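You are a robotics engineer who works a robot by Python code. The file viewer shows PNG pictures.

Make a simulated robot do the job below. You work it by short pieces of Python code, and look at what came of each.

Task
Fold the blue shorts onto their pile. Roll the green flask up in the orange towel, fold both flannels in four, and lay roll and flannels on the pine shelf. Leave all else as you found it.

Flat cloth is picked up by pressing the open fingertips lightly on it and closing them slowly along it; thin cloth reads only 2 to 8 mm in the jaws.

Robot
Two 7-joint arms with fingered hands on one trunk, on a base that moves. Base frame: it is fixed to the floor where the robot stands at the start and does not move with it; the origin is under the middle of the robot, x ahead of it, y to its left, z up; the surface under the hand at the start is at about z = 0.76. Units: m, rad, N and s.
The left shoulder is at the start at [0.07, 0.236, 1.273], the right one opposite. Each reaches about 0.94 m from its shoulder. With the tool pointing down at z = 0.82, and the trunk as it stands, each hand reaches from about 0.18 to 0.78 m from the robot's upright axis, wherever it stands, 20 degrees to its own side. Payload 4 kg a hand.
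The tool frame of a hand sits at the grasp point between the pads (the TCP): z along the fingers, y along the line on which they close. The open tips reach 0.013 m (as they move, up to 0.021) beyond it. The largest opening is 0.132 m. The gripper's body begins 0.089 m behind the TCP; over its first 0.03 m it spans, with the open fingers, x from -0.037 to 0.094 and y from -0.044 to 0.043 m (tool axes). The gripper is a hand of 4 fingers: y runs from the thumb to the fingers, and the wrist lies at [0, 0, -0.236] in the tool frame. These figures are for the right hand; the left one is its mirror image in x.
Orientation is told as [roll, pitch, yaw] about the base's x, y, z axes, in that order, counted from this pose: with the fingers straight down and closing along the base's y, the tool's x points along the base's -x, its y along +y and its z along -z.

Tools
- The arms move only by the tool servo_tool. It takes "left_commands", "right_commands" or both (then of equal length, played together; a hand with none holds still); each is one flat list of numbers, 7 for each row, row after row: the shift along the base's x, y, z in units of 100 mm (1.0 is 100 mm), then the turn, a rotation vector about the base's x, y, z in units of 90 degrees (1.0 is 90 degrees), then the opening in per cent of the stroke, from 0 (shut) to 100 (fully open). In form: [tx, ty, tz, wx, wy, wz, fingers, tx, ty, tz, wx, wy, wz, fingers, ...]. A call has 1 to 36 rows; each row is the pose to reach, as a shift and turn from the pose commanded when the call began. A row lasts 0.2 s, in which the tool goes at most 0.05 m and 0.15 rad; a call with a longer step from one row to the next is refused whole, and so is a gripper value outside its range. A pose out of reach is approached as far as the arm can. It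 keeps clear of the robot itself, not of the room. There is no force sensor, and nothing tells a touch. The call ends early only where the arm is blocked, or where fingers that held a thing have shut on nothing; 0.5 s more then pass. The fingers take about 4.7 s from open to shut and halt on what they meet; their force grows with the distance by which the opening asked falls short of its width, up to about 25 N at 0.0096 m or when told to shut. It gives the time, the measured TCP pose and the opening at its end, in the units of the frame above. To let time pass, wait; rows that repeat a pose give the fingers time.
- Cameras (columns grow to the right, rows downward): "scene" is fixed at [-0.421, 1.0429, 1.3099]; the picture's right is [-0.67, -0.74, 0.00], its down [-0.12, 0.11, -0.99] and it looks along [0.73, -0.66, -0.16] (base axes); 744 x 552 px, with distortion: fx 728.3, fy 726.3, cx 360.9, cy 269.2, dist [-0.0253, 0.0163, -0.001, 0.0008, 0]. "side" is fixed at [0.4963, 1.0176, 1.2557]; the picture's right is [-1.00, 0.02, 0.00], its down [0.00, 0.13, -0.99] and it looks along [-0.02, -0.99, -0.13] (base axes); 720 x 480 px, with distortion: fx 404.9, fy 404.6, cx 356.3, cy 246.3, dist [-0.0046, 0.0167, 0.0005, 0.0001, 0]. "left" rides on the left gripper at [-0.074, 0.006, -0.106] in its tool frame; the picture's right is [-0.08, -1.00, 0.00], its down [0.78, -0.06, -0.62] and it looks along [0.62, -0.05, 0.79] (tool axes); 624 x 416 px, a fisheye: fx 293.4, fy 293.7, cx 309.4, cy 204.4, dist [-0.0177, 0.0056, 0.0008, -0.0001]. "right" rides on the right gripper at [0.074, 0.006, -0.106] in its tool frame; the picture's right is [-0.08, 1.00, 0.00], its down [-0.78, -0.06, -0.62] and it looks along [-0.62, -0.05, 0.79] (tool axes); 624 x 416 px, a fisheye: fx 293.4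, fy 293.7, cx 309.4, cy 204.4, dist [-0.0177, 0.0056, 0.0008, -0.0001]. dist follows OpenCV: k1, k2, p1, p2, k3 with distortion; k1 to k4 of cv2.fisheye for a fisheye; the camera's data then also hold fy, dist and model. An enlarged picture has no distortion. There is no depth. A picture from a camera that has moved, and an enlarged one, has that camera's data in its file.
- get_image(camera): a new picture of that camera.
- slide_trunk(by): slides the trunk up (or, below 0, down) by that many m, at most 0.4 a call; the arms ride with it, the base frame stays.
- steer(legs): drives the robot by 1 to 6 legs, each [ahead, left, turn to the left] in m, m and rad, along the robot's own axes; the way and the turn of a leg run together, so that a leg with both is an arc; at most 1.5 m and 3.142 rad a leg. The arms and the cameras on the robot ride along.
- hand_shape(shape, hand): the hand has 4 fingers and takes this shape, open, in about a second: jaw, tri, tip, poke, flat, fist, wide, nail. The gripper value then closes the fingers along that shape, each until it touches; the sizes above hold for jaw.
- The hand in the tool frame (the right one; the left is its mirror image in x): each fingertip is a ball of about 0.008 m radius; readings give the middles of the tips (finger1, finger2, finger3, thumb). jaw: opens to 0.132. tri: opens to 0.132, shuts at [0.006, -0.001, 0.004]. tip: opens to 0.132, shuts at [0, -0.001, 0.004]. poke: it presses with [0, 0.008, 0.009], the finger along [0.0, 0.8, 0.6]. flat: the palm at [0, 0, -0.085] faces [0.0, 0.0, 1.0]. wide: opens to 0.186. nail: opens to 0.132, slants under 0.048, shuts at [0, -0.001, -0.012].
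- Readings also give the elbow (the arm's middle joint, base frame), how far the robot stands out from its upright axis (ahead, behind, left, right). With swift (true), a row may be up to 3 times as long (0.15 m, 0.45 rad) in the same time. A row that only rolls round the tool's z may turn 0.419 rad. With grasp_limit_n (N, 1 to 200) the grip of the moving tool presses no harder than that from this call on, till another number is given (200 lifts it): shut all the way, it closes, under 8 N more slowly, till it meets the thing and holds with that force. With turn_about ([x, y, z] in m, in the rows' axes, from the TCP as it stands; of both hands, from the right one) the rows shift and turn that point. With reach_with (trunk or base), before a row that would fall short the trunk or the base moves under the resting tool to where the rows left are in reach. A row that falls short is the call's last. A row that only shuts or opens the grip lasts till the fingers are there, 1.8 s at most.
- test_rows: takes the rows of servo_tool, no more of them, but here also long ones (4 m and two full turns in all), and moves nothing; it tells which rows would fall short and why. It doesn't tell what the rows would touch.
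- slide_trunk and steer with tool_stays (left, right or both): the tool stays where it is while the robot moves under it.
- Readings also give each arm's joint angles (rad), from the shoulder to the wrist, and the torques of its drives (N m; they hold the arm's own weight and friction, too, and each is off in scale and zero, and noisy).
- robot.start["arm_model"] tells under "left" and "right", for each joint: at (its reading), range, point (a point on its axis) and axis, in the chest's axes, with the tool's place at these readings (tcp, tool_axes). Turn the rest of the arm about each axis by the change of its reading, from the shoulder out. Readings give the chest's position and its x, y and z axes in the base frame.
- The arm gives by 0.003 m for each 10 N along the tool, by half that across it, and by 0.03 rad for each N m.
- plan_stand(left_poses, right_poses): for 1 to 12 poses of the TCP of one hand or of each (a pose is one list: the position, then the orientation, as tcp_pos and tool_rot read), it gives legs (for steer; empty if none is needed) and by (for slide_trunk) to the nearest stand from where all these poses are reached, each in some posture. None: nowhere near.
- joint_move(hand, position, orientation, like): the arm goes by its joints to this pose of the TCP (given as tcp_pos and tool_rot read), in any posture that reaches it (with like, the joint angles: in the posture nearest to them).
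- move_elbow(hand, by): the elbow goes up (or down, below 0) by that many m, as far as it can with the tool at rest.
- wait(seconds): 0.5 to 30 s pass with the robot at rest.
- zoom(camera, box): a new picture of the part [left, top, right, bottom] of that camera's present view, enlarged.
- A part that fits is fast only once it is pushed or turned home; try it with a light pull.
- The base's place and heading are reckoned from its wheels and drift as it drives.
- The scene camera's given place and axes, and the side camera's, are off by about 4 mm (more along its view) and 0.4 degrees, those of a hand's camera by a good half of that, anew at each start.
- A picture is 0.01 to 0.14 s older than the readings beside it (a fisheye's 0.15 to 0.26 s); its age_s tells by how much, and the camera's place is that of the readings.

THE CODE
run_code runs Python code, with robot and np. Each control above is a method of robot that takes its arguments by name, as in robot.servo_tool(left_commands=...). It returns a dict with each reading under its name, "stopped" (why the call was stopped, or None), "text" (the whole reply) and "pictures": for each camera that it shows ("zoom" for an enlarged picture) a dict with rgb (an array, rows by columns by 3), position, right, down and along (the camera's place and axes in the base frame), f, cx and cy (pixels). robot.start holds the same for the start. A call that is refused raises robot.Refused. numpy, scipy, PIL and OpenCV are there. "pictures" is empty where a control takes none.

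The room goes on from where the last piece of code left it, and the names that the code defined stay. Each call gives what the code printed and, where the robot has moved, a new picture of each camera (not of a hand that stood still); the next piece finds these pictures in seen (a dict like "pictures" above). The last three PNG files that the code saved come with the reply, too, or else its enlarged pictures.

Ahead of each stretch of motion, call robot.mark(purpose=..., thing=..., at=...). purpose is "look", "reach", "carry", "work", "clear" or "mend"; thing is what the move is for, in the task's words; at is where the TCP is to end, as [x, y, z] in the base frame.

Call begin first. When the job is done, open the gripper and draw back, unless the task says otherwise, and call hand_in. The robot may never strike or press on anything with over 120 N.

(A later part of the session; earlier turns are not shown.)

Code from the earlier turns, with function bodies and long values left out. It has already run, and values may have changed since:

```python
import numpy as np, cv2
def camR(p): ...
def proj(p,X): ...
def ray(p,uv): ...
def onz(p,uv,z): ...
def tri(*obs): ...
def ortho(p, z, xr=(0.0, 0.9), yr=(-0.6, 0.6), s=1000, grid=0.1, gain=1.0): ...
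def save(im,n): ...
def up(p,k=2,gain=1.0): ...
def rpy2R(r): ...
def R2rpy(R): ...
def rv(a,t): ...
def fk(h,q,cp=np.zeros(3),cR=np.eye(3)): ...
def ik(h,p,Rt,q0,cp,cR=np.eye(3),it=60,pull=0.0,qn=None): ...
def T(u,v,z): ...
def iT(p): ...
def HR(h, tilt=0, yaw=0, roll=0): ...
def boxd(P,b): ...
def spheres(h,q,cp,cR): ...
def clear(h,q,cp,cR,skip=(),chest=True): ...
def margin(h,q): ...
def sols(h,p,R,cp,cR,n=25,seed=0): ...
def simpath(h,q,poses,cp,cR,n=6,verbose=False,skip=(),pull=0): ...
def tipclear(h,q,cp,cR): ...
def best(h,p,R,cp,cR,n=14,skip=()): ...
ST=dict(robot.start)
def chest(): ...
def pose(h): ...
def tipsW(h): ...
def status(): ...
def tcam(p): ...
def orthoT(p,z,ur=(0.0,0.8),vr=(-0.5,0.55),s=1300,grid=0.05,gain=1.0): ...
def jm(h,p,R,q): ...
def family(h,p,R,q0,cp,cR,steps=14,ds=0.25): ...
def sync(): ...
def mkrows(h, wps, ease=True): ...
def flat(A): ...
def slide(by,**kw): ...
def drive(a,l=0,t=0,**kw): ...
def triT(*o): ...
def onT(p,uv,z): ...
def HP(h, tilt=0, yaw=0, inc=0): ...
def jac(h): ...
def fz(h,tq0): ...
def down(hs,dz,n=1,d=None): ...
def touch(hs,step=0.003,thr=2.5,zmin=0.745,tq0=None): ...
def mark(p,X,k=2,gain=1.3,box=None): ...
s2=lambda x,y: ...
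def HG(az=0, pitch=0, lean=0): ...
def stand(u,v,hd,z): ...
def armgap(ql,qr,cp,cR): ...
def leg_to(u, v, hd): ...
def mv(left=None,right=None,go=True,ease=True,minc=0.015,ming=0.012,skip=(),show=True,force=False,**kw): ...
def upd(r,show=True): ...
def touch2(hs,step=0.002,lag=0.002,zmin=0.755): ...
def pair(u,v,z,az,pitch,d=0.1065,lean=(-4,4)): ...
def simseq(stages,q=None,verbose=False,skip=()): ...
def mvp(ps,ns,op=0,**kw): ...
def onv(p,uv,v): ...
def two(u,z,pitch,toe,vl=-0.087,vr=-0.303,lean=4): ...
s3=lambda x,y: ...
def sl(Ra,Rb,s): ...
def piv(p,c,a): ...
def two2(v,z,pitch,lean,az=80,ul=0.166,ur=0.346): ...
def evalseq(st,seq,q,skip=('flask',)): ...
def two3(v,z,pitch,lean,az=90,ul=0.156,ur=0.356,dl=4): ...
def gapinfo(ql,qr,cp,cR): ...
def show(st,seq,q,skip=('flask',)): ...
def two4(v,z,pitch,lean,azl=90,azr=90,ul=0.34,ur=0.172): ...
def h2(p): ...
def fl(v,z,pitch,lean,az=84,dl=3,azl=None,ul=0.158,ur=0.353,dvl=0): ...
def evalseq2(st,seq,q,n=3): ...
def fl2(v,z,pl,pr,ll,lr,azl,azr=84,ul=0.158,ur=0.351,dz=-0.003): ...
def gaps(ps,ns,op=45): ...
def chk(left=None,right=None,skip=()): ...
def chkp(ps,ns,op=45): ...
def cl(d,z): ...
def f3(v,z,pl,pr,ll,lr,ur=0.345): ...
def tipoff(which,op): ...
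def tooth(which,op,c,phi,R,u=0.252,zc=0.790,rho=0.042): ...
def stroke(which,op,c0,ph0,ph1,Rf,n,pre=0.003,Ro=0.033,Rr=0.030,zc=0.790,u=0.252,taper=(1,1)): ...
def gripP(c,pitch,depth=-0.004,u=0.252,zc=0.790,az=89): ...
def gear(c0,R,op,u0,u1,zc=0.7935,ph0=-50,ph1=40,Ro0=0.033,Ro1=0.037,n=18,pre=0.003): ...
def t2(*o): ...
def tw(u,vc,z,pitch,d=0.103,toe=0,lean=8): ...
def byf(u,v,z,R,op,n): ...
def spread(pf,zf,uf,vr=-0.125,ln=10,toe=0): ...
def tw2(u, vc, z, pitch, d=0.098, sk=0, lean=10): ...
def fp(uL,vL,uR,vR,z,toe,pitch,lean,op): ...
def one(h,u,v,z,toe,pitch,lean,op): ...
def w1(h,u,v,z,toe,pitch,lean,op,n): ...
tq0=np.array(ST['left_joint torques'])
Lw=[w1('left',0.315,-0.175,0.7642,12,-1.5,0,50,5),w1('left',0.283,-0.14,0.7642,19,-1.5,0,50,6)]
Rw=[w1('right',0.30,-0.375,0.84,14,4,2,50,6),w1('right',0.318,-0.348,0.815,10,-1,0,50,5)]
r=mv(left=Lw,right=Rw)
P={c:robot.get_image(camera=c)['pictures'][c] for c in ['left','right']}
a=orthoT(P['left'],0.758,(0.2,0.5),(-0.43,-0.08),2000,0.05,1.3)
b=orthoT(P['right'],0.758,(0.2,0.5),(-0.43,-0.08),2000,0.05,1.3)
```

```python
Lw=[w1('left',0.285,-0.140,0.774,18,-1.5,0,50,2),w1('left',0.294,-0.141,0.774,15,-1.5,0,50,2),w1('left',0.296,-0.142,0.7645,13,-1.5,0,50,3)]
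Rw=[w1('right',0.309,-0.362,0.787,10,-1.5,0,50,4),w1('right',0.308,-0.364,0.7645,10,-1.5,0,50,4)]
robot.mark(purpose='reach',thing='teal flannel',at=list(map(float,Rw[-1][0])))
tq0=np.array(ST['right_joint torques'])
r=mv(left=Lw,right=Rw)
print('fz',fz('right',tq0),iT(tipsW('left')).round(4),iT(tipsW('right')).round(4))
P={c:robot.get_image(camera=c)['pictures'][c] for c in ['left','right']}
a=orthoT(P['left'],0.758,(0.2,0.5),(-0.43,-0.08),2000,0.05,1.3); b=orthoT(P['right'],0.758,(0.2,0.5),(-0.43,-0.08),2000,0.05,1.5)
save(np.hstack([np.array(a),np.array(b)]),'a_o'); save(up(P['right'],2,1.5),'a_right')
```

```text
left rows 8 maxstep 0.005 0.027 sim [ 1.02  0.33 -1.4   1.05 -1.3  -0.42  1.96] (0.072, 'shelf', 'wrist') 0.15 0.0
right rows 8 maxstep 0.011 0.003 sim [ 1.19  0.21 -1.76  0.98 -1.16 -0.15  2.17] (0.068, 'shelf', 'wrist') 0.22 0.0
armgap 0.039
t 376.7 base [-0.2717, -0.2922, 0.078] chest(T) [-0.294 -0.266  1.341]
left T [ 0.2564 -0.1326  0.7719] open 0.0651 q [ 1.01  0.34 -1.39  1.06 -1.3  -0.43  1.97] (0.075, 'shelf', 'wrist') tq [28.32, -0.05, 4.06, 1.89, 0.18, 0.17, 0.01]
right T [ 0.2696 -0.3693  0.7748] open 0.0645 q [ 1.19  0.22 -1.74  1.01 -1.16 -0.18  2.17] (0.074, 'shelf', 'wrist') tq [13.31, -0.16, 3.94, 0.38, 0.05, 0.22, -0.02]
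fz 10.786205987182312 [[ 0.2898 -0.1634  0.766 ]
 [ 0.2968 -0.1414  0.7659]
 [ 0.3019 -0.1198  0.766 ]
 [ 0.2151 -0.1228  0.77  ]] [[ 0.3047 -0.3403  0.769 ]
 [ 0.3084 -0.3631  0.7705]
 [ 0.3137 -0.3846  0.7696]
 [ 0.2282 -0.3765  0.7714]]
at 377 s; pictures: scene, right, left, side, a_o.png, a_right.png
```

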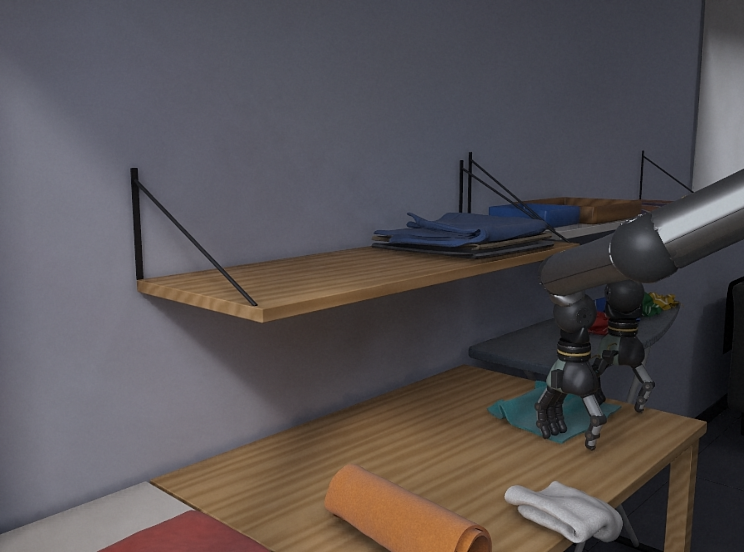

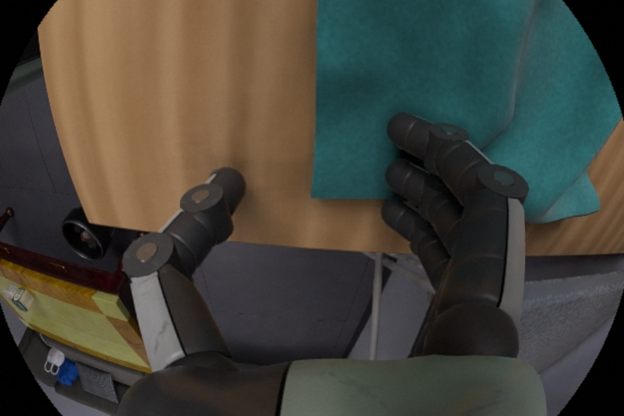

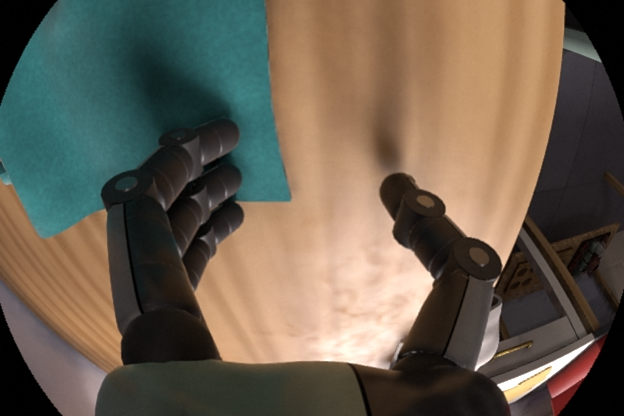

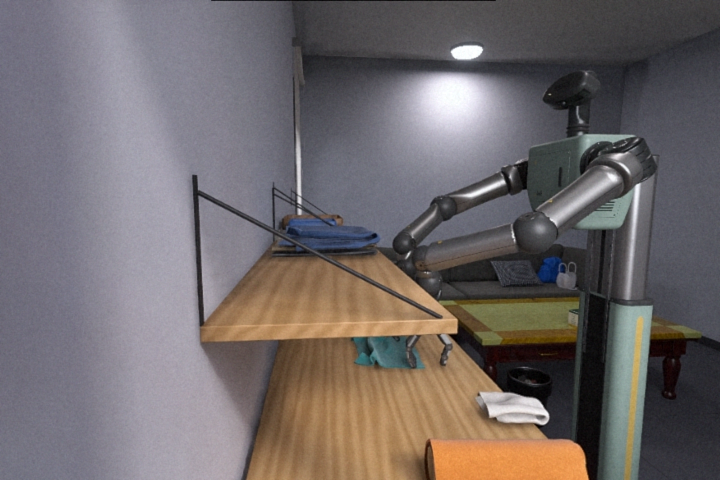

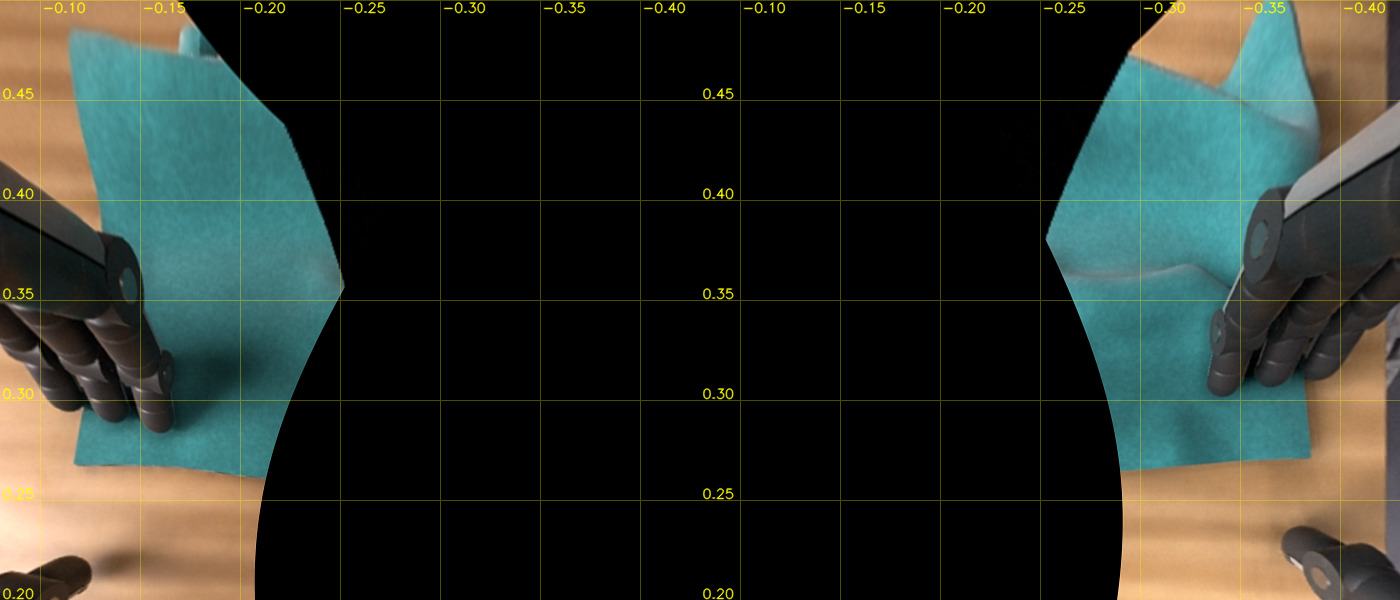

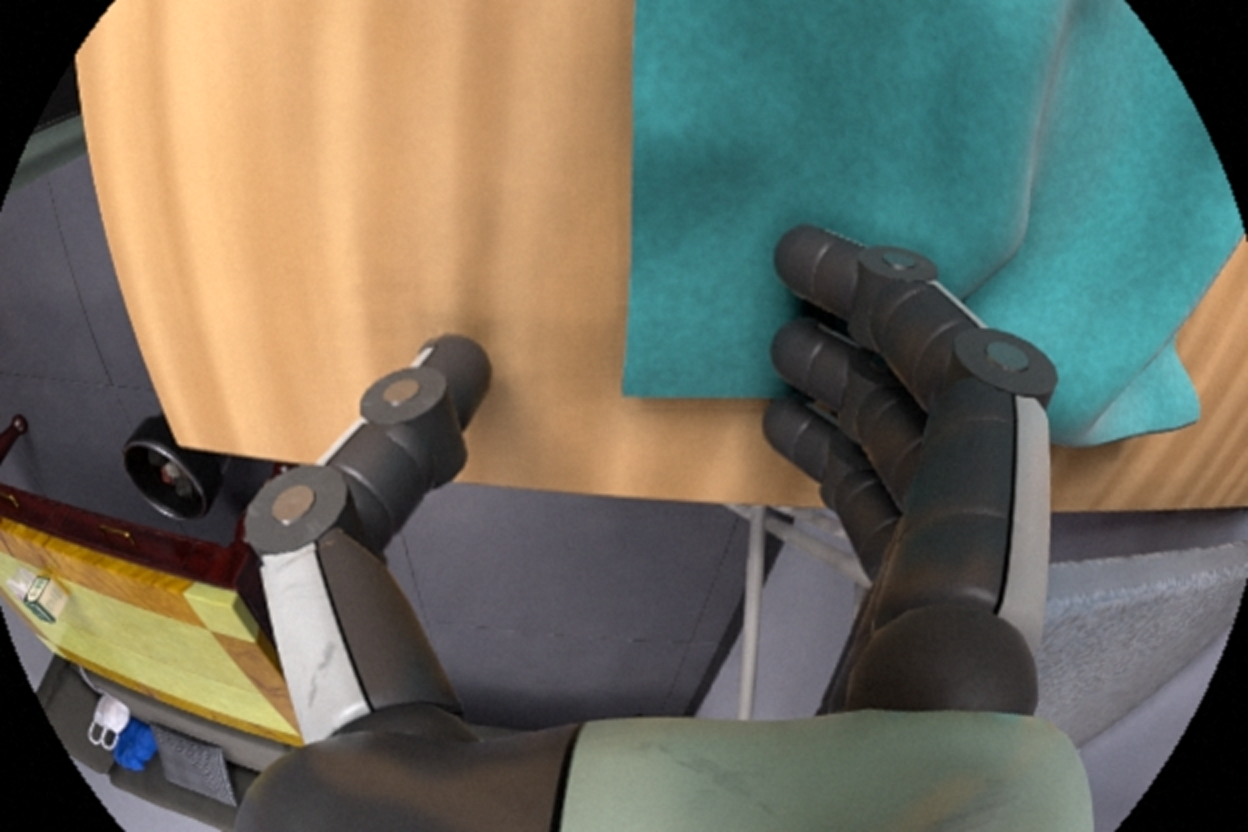

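```python
def both(rows,vL,vR,zL,zR,du=0.0,lean=0):
    Lw=[w1('left',u,vL,zL,toe,p,lean,op,n) for u,toe,p,op,n in rows]
    Rw=[w1('right',u+du,vR,zR,toe,p,lean,op,n) for u,toe,p,op,n in rows]
    return Lw,Rw
Lw,Rw=both([(0.275,12,-2.5,50,3),(0.225,11,-2.5,49,5),(0.180,10,-1,46,5),(0.160,10,13,41,4),(0.144,10,31,37,4),(0.133,10,45,34,4)],-0.142,-0.364,0.7642,0.7668,0.005)
robot.mark(purpose='work',thing='teal flannel',at=list(map(float,Lw[-1][0])))
r=mv(left=Lw,right=Rw)
print(iT(tipsW('left')).round(4),iT(tipsW('right')).round(4))
P={c:robot.get_image(camera=c)['pictures'][c] for c in ['left','right']}
Zb=robot.zoom(camera='scene',box=[510,360,744,500])['pictures']['zoom']
save(up(P['left'],2,1.3),'a_left'); save(up(P['right'],2,1.5),'a_right'); save(up(Zb,2,1.4),'a_scene')
```

```text
left rows 25 maxstep 0.010 0.082 sim [ 0.82  0.61 -2.33  1.82  0.94 -1.01  1.2 ] (0.061, 'table', 'palm') 0.09 0.0
right rows 25 maxstep 0.011 0.082 sim [ 1.02  0.41 -2.56  1.81  0.83 -1.17  1.53] (0.059, 'table', 'palm') 0.0 0.0
armgap 0.035
t 382.2 base [-0.2717, -0.2922, 0.078] chest(T) [-0.295 -0.266  1.34 ]
left T [ 0.1086 -0.1372  0.7471] open 0.0459 q [ 0.88  0.59 -2.4   1.83  0.95 -1.04  1.24] (0.063, 'table', 'palm') tq [14.31, 2.37, 1.39, 2.74, 0.68, 0.04, -0.03]
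right T [ 0.1142 -0.3681  0.7495] open 0.0454 q [ 1.03  0.41 -2.58  1.82  0.85 -1.18  1.52] (0.06, 'table', 'palm') tq [10.1, 0.68, 2.91, 2.71, 0.89, -0.17, -0.04]
[[ 0.1304 -0.1642  0.7653]
 [ 0.1347 -0.1419  0.7663]
 [ 0.1364 -0.1193  0.7639]
 [ 0.0887 -0.1331  0.7214]] [[ 0.135  -0.3409  0.7679]
 [ 0.1395 -0.3632  0.7689]
 [ 0.144  -0.386   0.7669]
 [ 0.0944 -0.3719  0.7242]]
at 382 s; pictures: scene, right, left, side, a_left.png, a_right.png, a_scene.png
```

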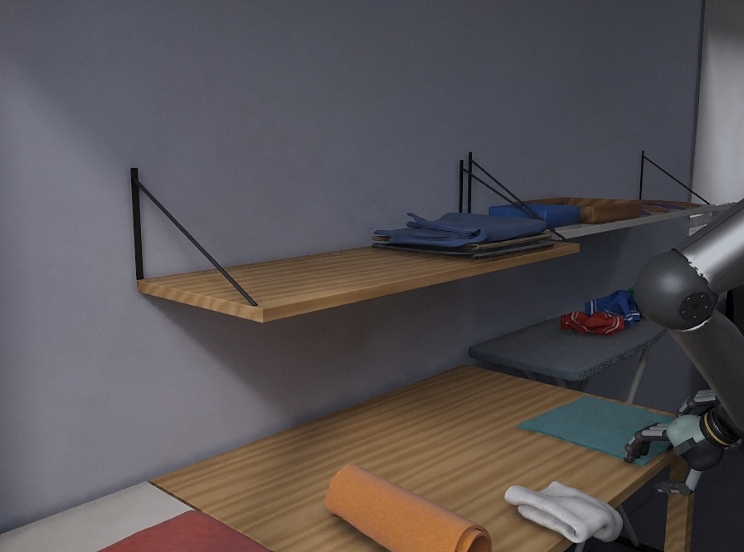

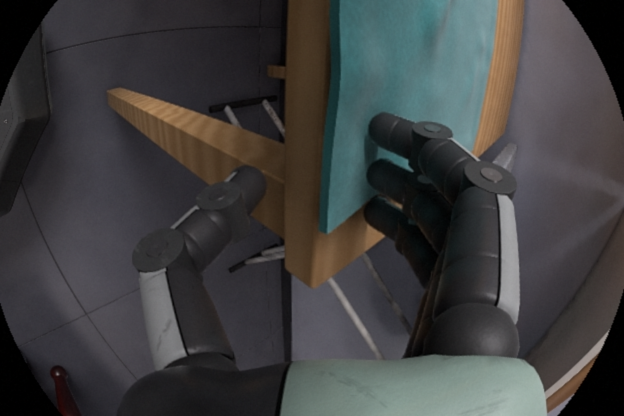

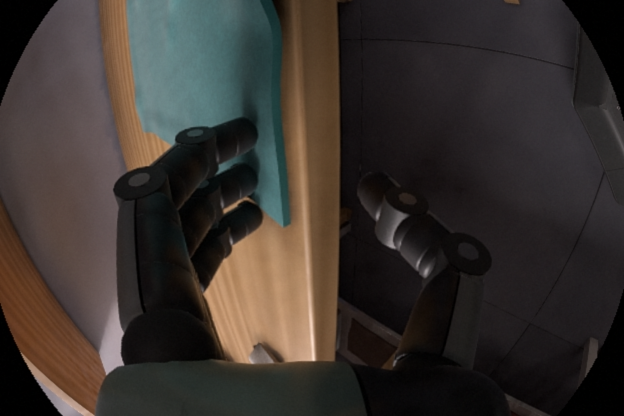

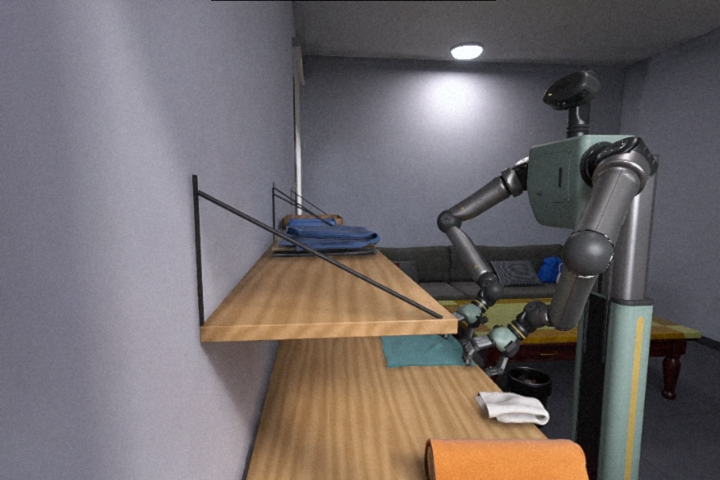

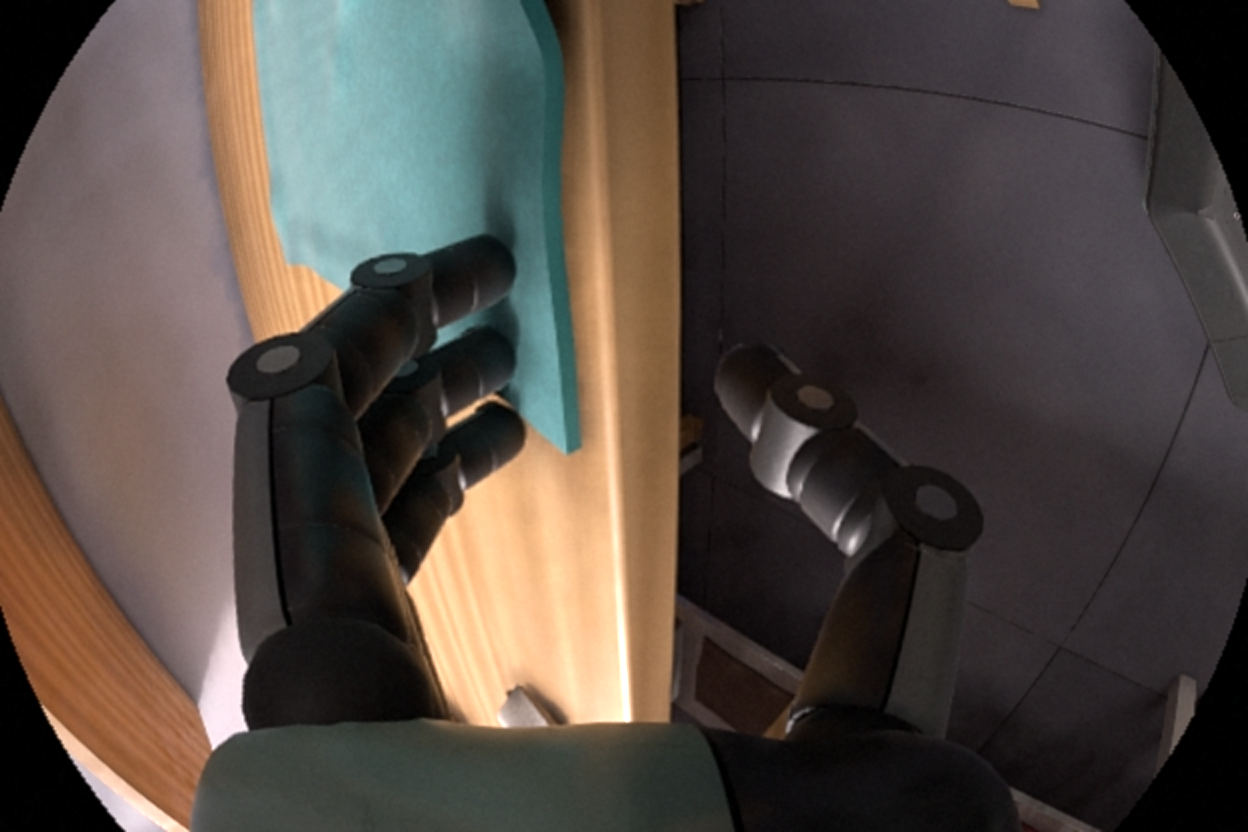

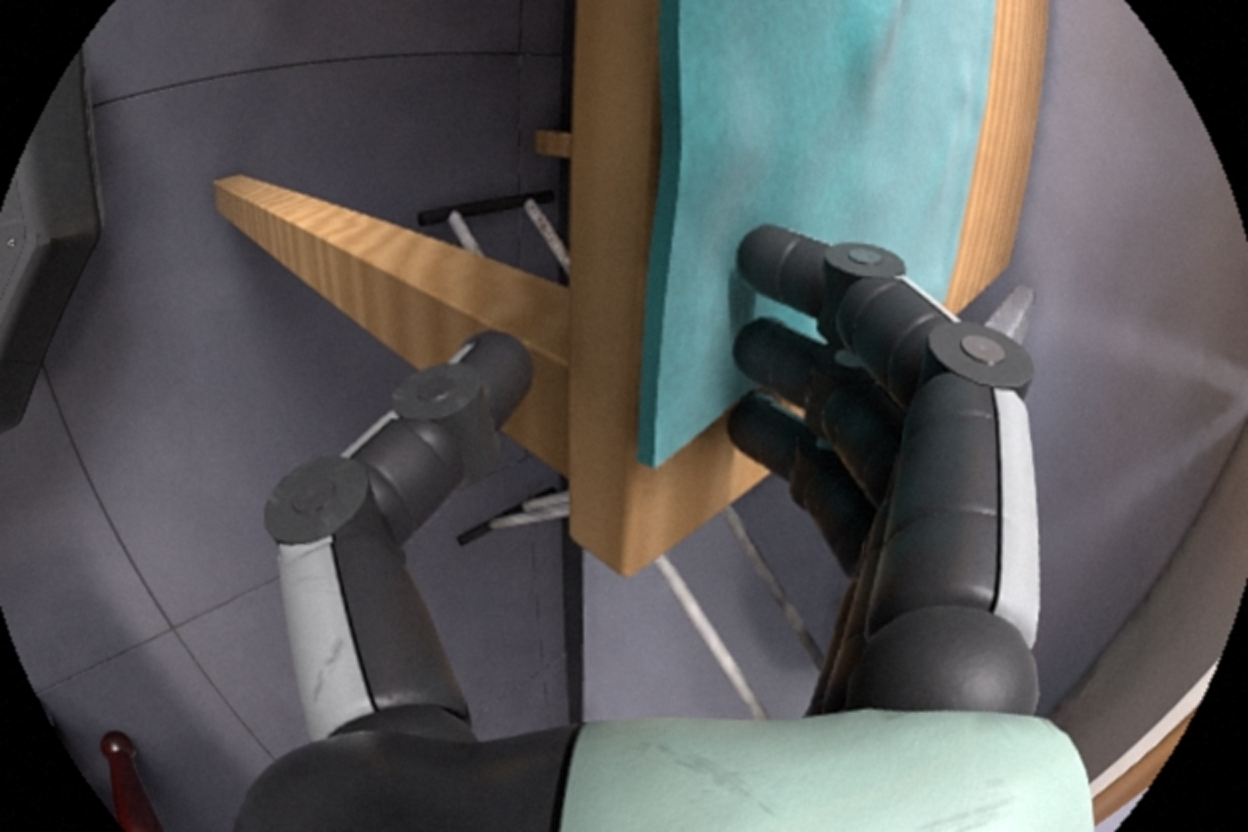

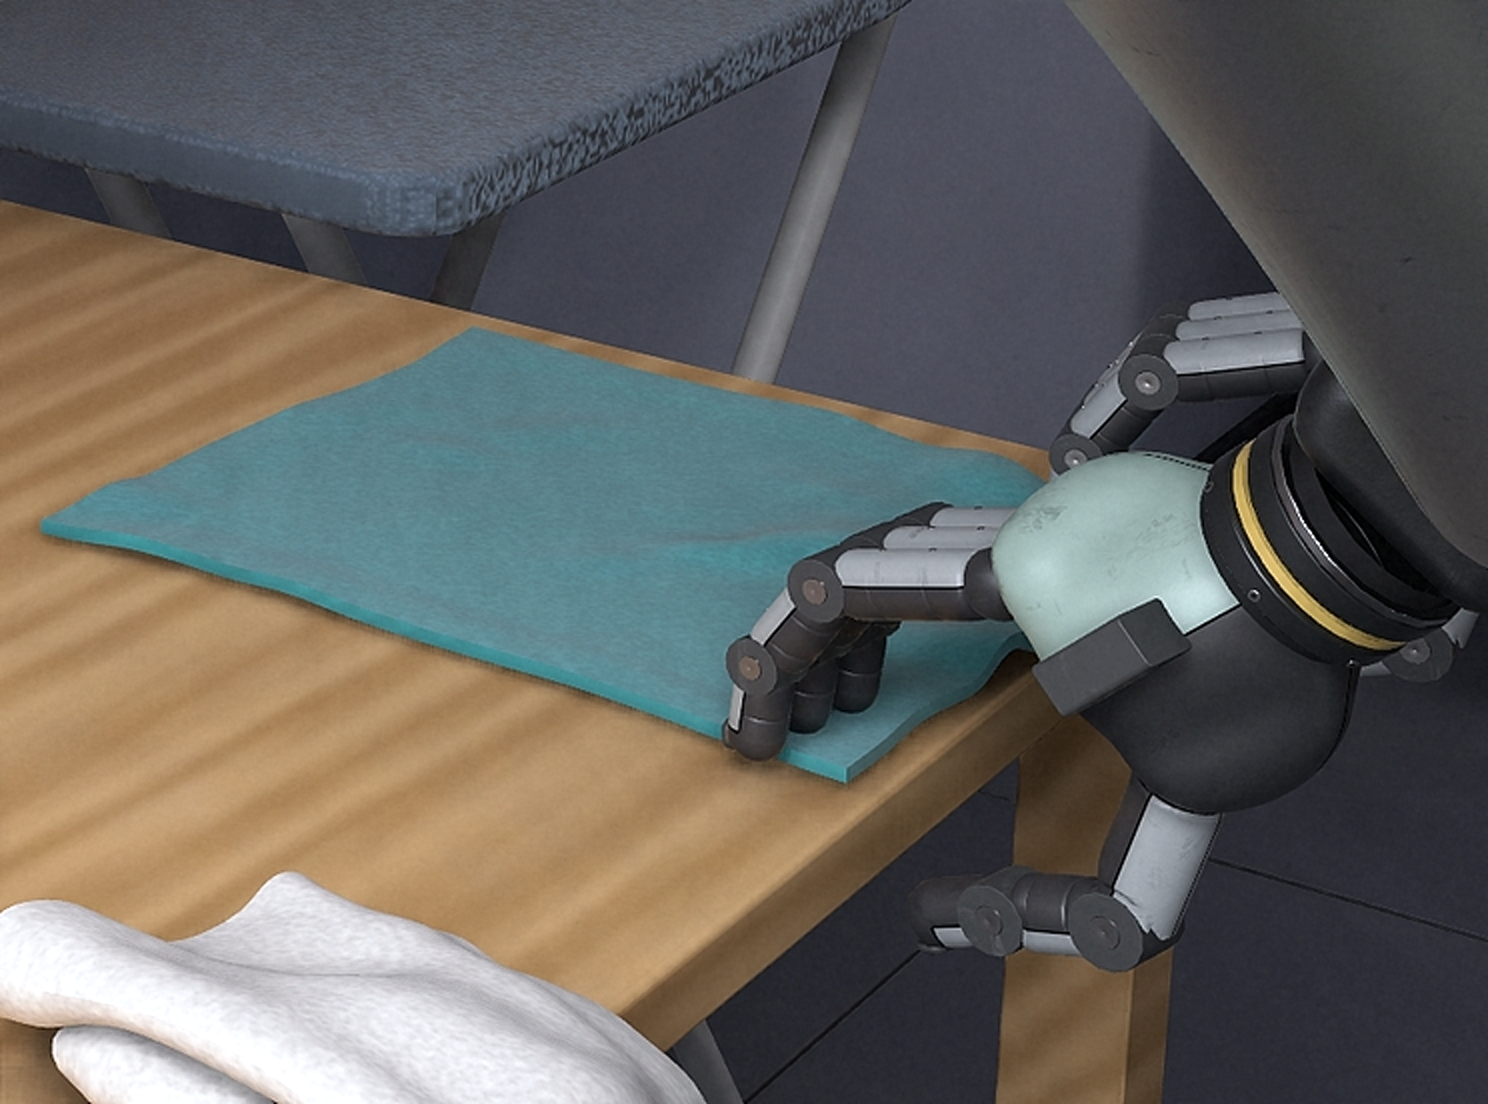

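```python
Lw,Rw=both([(0.120,10,52,26,3),(0.111,10,57,15,3),(0.105,10,60,5,3),(0.102,10,61,0,3),(0.102,10,61,0,2)],-0.142,-0.364,0.7640,0.7662,0.0)
print(chk(left=Lw,right=Rw))
r=mv(left=Lw,right=Rw)
for h in ['left','right']: tp=tipsW(h); print(h,'tipdist',np.linalg.norm(tp[1]-tp[3]).round(4),iT(tp).round(3))
P={c:robot.get_image(camera=c)['pictures'][c] for c in ['left','right']}
Zb=robot.zoom(camera='scene',box=[510,360,744,500])['pictures']['zoom']
save(np.hstack([np.array(up(P['left'],1,1.5)),np.array(up(P['right'],1,1.6))]),'a_left'); save(up(Zb,2,1.4),'a_scene')
a=orthoT(P['left'],0.758,(0.05,0.42),(-0.43,-0.08),2000,0.05,1.3); b=orthoT(P['right'],0.760,(0.05,0.42),(-0.43,-0.08),2000,0.05,1.5)
save(np.hstack([np.array(a),np.array(b)]),'a_o')
```

```text
([], (0.062, 'table', 'palm'), 0.059)
left rows 14 maxstep 0.003 0.051 sim [ 0.56  0.54 -2.27  1.65  1.47 -0.74  0.79] (0.063, 'table', 'palm') 0.0 0.0
right rows 14 maxstep 0.006 0.051 sim [ 0.53  0.48 -2.23  1.63  1.47 -0.77  0.74] (0.062, 'table', 'palm') 0.0 0.0
armgap 0.059
t 385.6 base [-0.2717, -0.2922, 0.078] chest(T) [-0.297 -0.267  1.34 ]
left T [ 0.0925 -0.1402  0.7603] open 0.0 q [ 0.46  0.59 -2.11  1.67  1.38 -0.66  0.74] (0.085, 'table', 'palm') tq [9.32, 4.5, 1.16, 2.88, 0.66, 0.17, -0.03]
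right T [ 0.0932 -0.365   0.7618] open 0.0005 q [ 0.49  0.5  -2.16  1.64  1.44 -0.73  0.71] (0.085, 'table', 'palm') tq [6.33, 1.56, 2.57, 3.48, 1.11, 0.52, 0.01]
left tipdist 0.0188 [[ 0.096 -0.165  0.763]
 [ 0.104 -0.141  0.767]
 [ 0.104 -0.118  0.761]
 [ 0.092 -0.141  0.752]]
right tipdist 0.0199 [[ 0.095 -0.342  0.765]
 [ 0.104 -0.363  0.77 ]
 [ 0.103 -0.386  0.763]
 [ 0.091 -0.365  0.755]]
at 386 s; pictures: scene, right, left, side, a_left.png, a_scene.png, a_o.png
```

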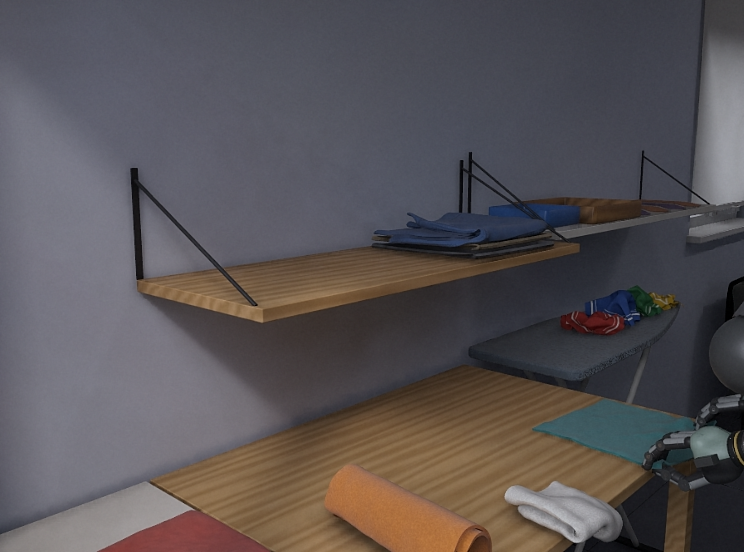

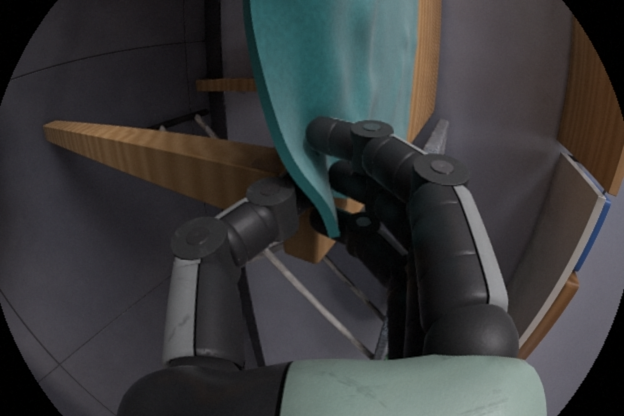

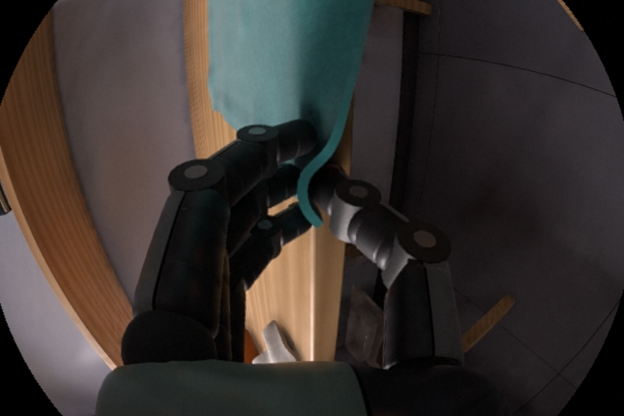

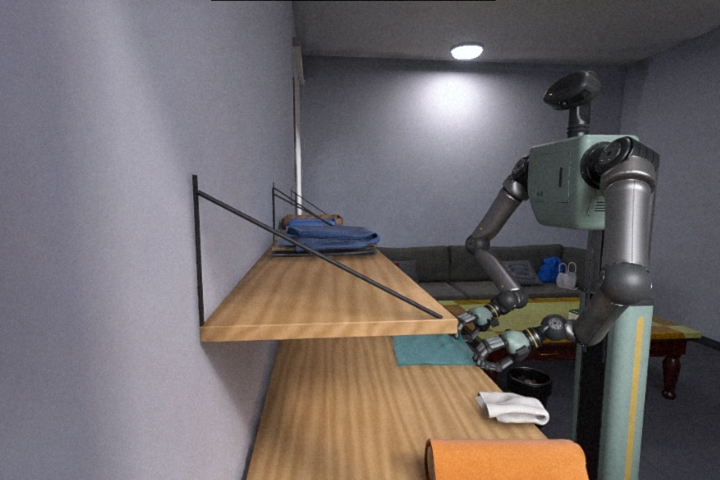

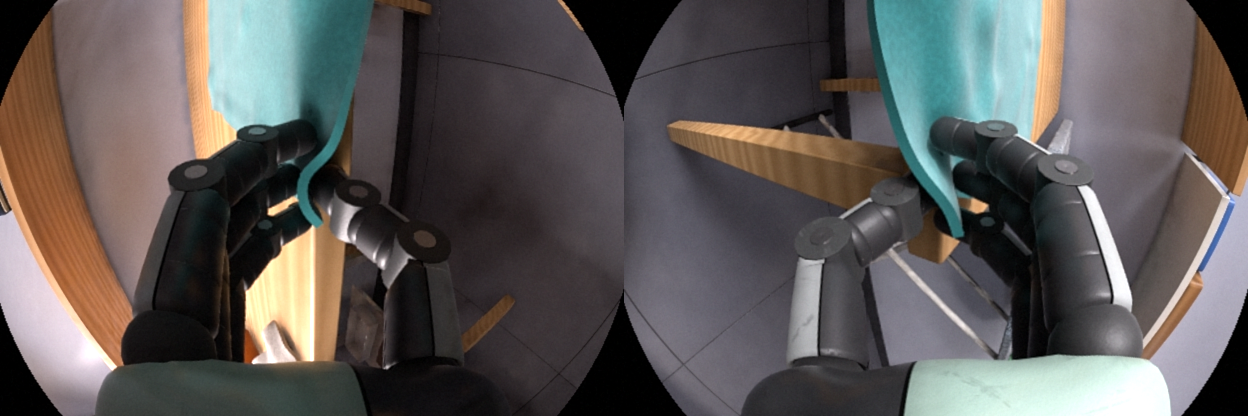

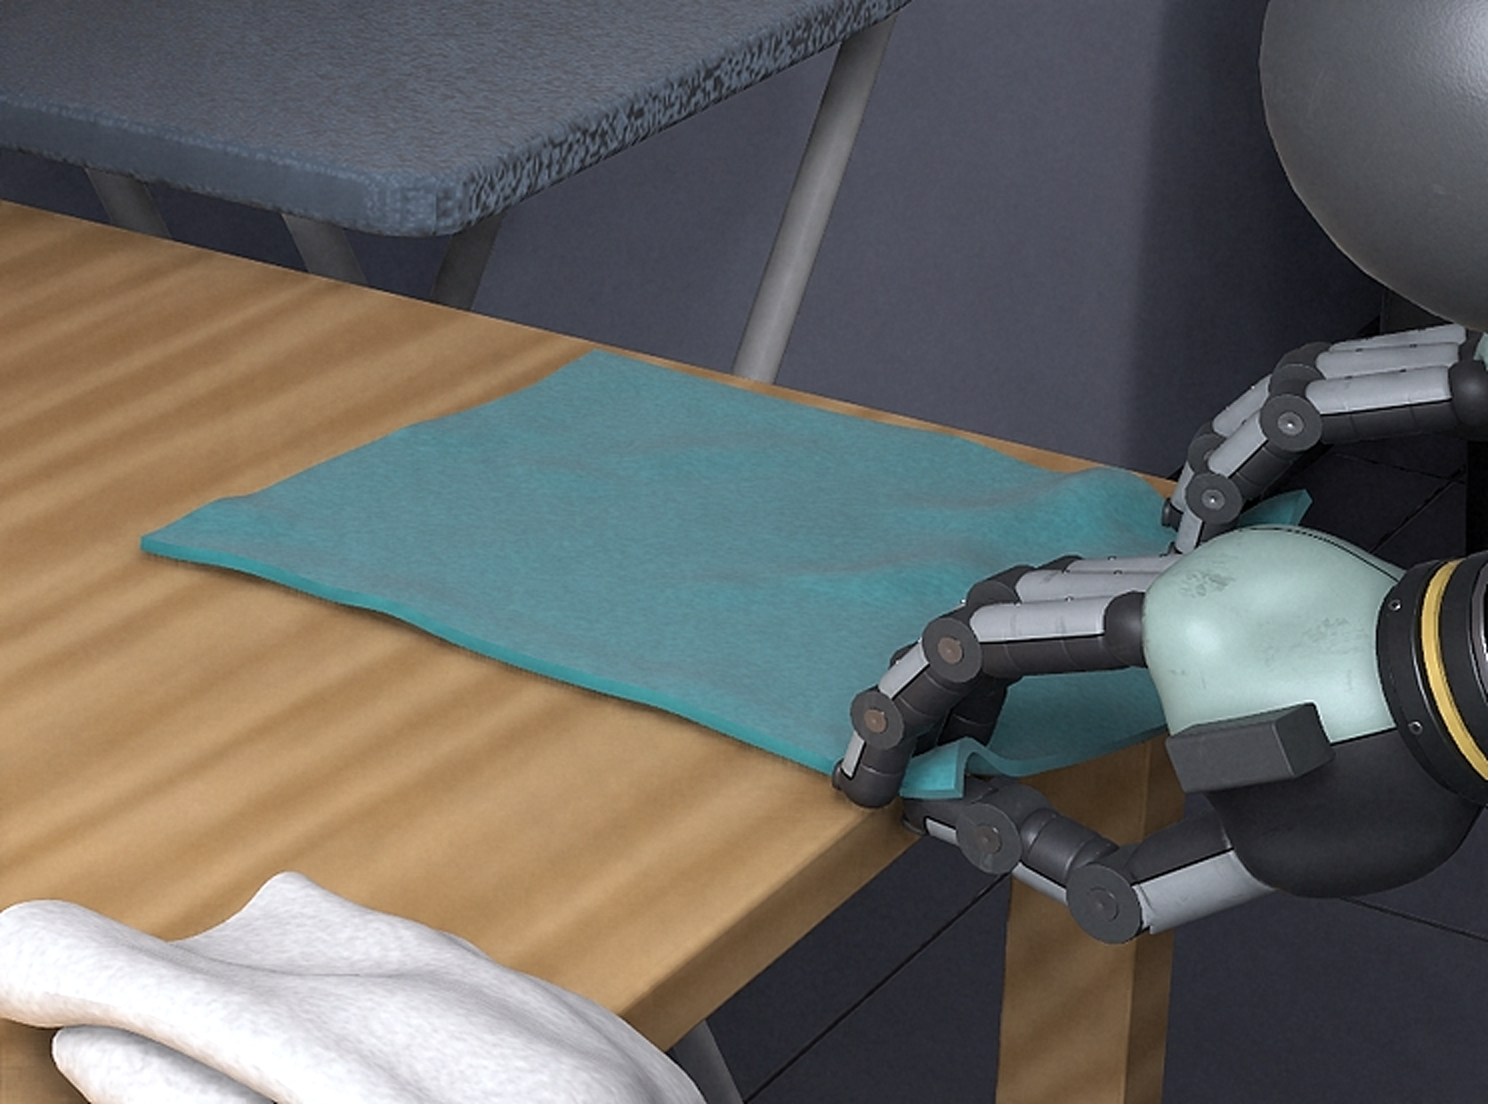

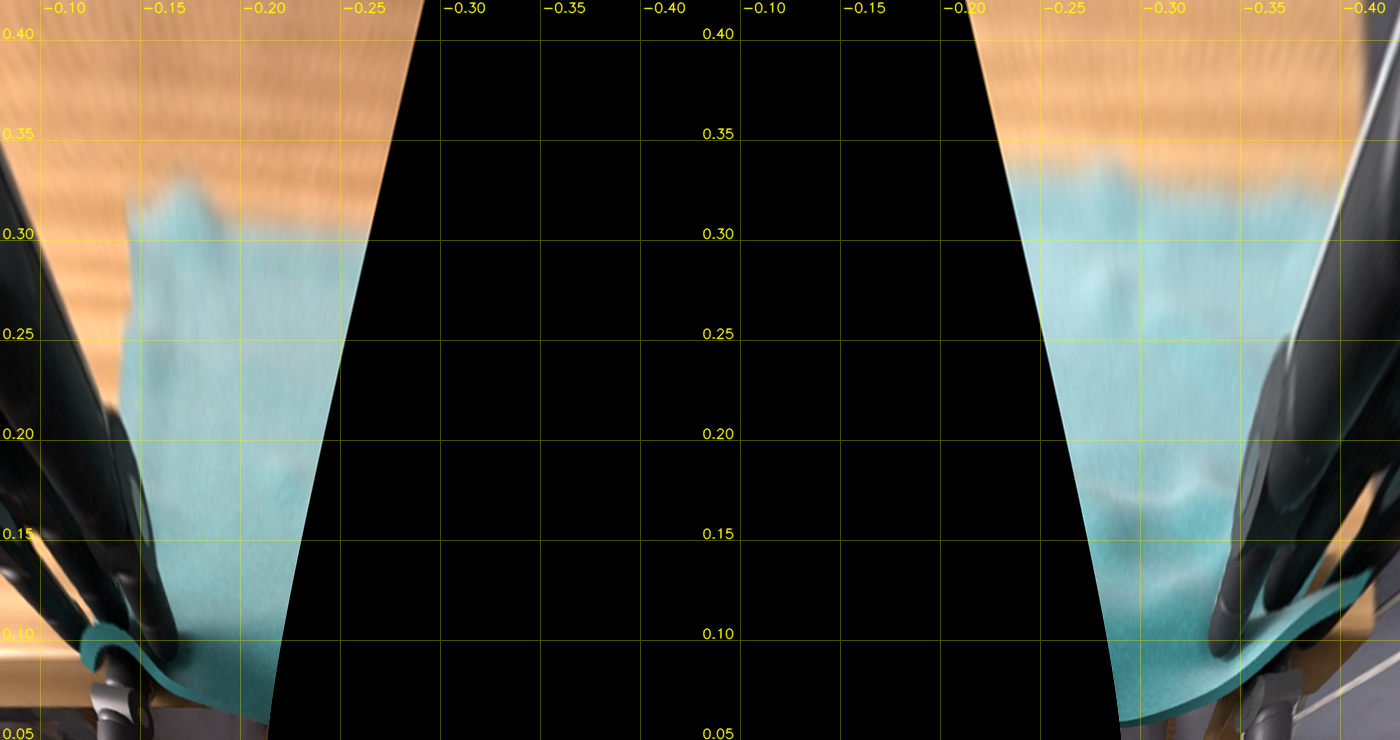

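```python
def tw3(u,vc,z,pitch,d=0.111,toe=8,lean=3,sk=0):
    s=np.radians(sk); o=np.array([d*np.sin(s),d*np.cos(s),0]); c=np.array([u,vc,z])
    return {'left':(T(*(c+o)),HG(-toe-sk,pitch,-lean)),'right':(T(*(c-o)),HG(toe-sk,pitch,lean))}
ps=[tw3(0.103,-0.253,0.797,55,toe=9,lean=2),tw3(0.148,-0.256,0.846,44,toe=7,lean=5),tw3(0.215,-0.26,0.868,31,toe=5,lean=7),tw3(0.262,-0.263,0.853,22,toe=4,lean=7)]
robot.mark(purpose='work',thing='teal flannel',at=list(map(float,T(0.315,-0.155,0.785))))
r=mvp(ps,[4,5,5,5])
P={c:robot.get_image(camera=c)['pictures'][c] for c in ['left','right']}
Zb=robot.zoom(camera='scene',box=[510,330,744,480])['pictures']['zoom']
save(np.hstack([np.array(up(P['left'],1,1.5)),np.array(up(P['right'],1,1.6))]),'a_left'); save(up(Zb,2,1.4),'a_scene')
a=orthoT(P['left'],0.758,(0.12,0.42),(-0.43,-0.08),2000,0.05,1.3); b=orthoT(P['right'],0.760,(0.12,0.42),(-0.43,-0.08),2000,0.05,1.5)
save(np.hstack([np.array(a),np.array(b)]),'a_o')
```

```text
left rows 19 maxstep 0.015 0.049 sim [ 0.92  0.64 -1.3   1.7  -1.04 -0.7   2.18] (0.083, 'table', 'palm') 0.1 0.0
right rows 19 maxstep 0.015 0.049 sim [ 0.8   0.58 -1.12  1.67 -1.12 -0.78  2.11] (0.084, 'table', 'palm') 0.05 0.0
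armgap 0.056
t 389.8 base [-0.2717, -0.2922, 0.078] chest(T) [-0.293 -0.267  1.34 ]
left T [ 0.2623 -0.1522  0.8531] open 0.0 q [ 0.81  0.63 -1.15  1.71 -1.1  -0.76  2.13] (0.157, 'table', 'palm') tq [26.17, 4.01, 5.33, 2.3, 0.25, -0.67, 0.0]
right T [ 0.2624 -0.3727  0.8523] open 0.0 q [ 0.71  0.55 -0.99  1.68 -1.17 -0.85  2.05] (0.156, 'table', 'palm') tq [13.98, 3.8, 6.61, 3.1, 0.48, -1.0, -0.05]
at 390 s; pictures: scene, right, left, side, a_left.png, a_scene.png, a_o.png
```

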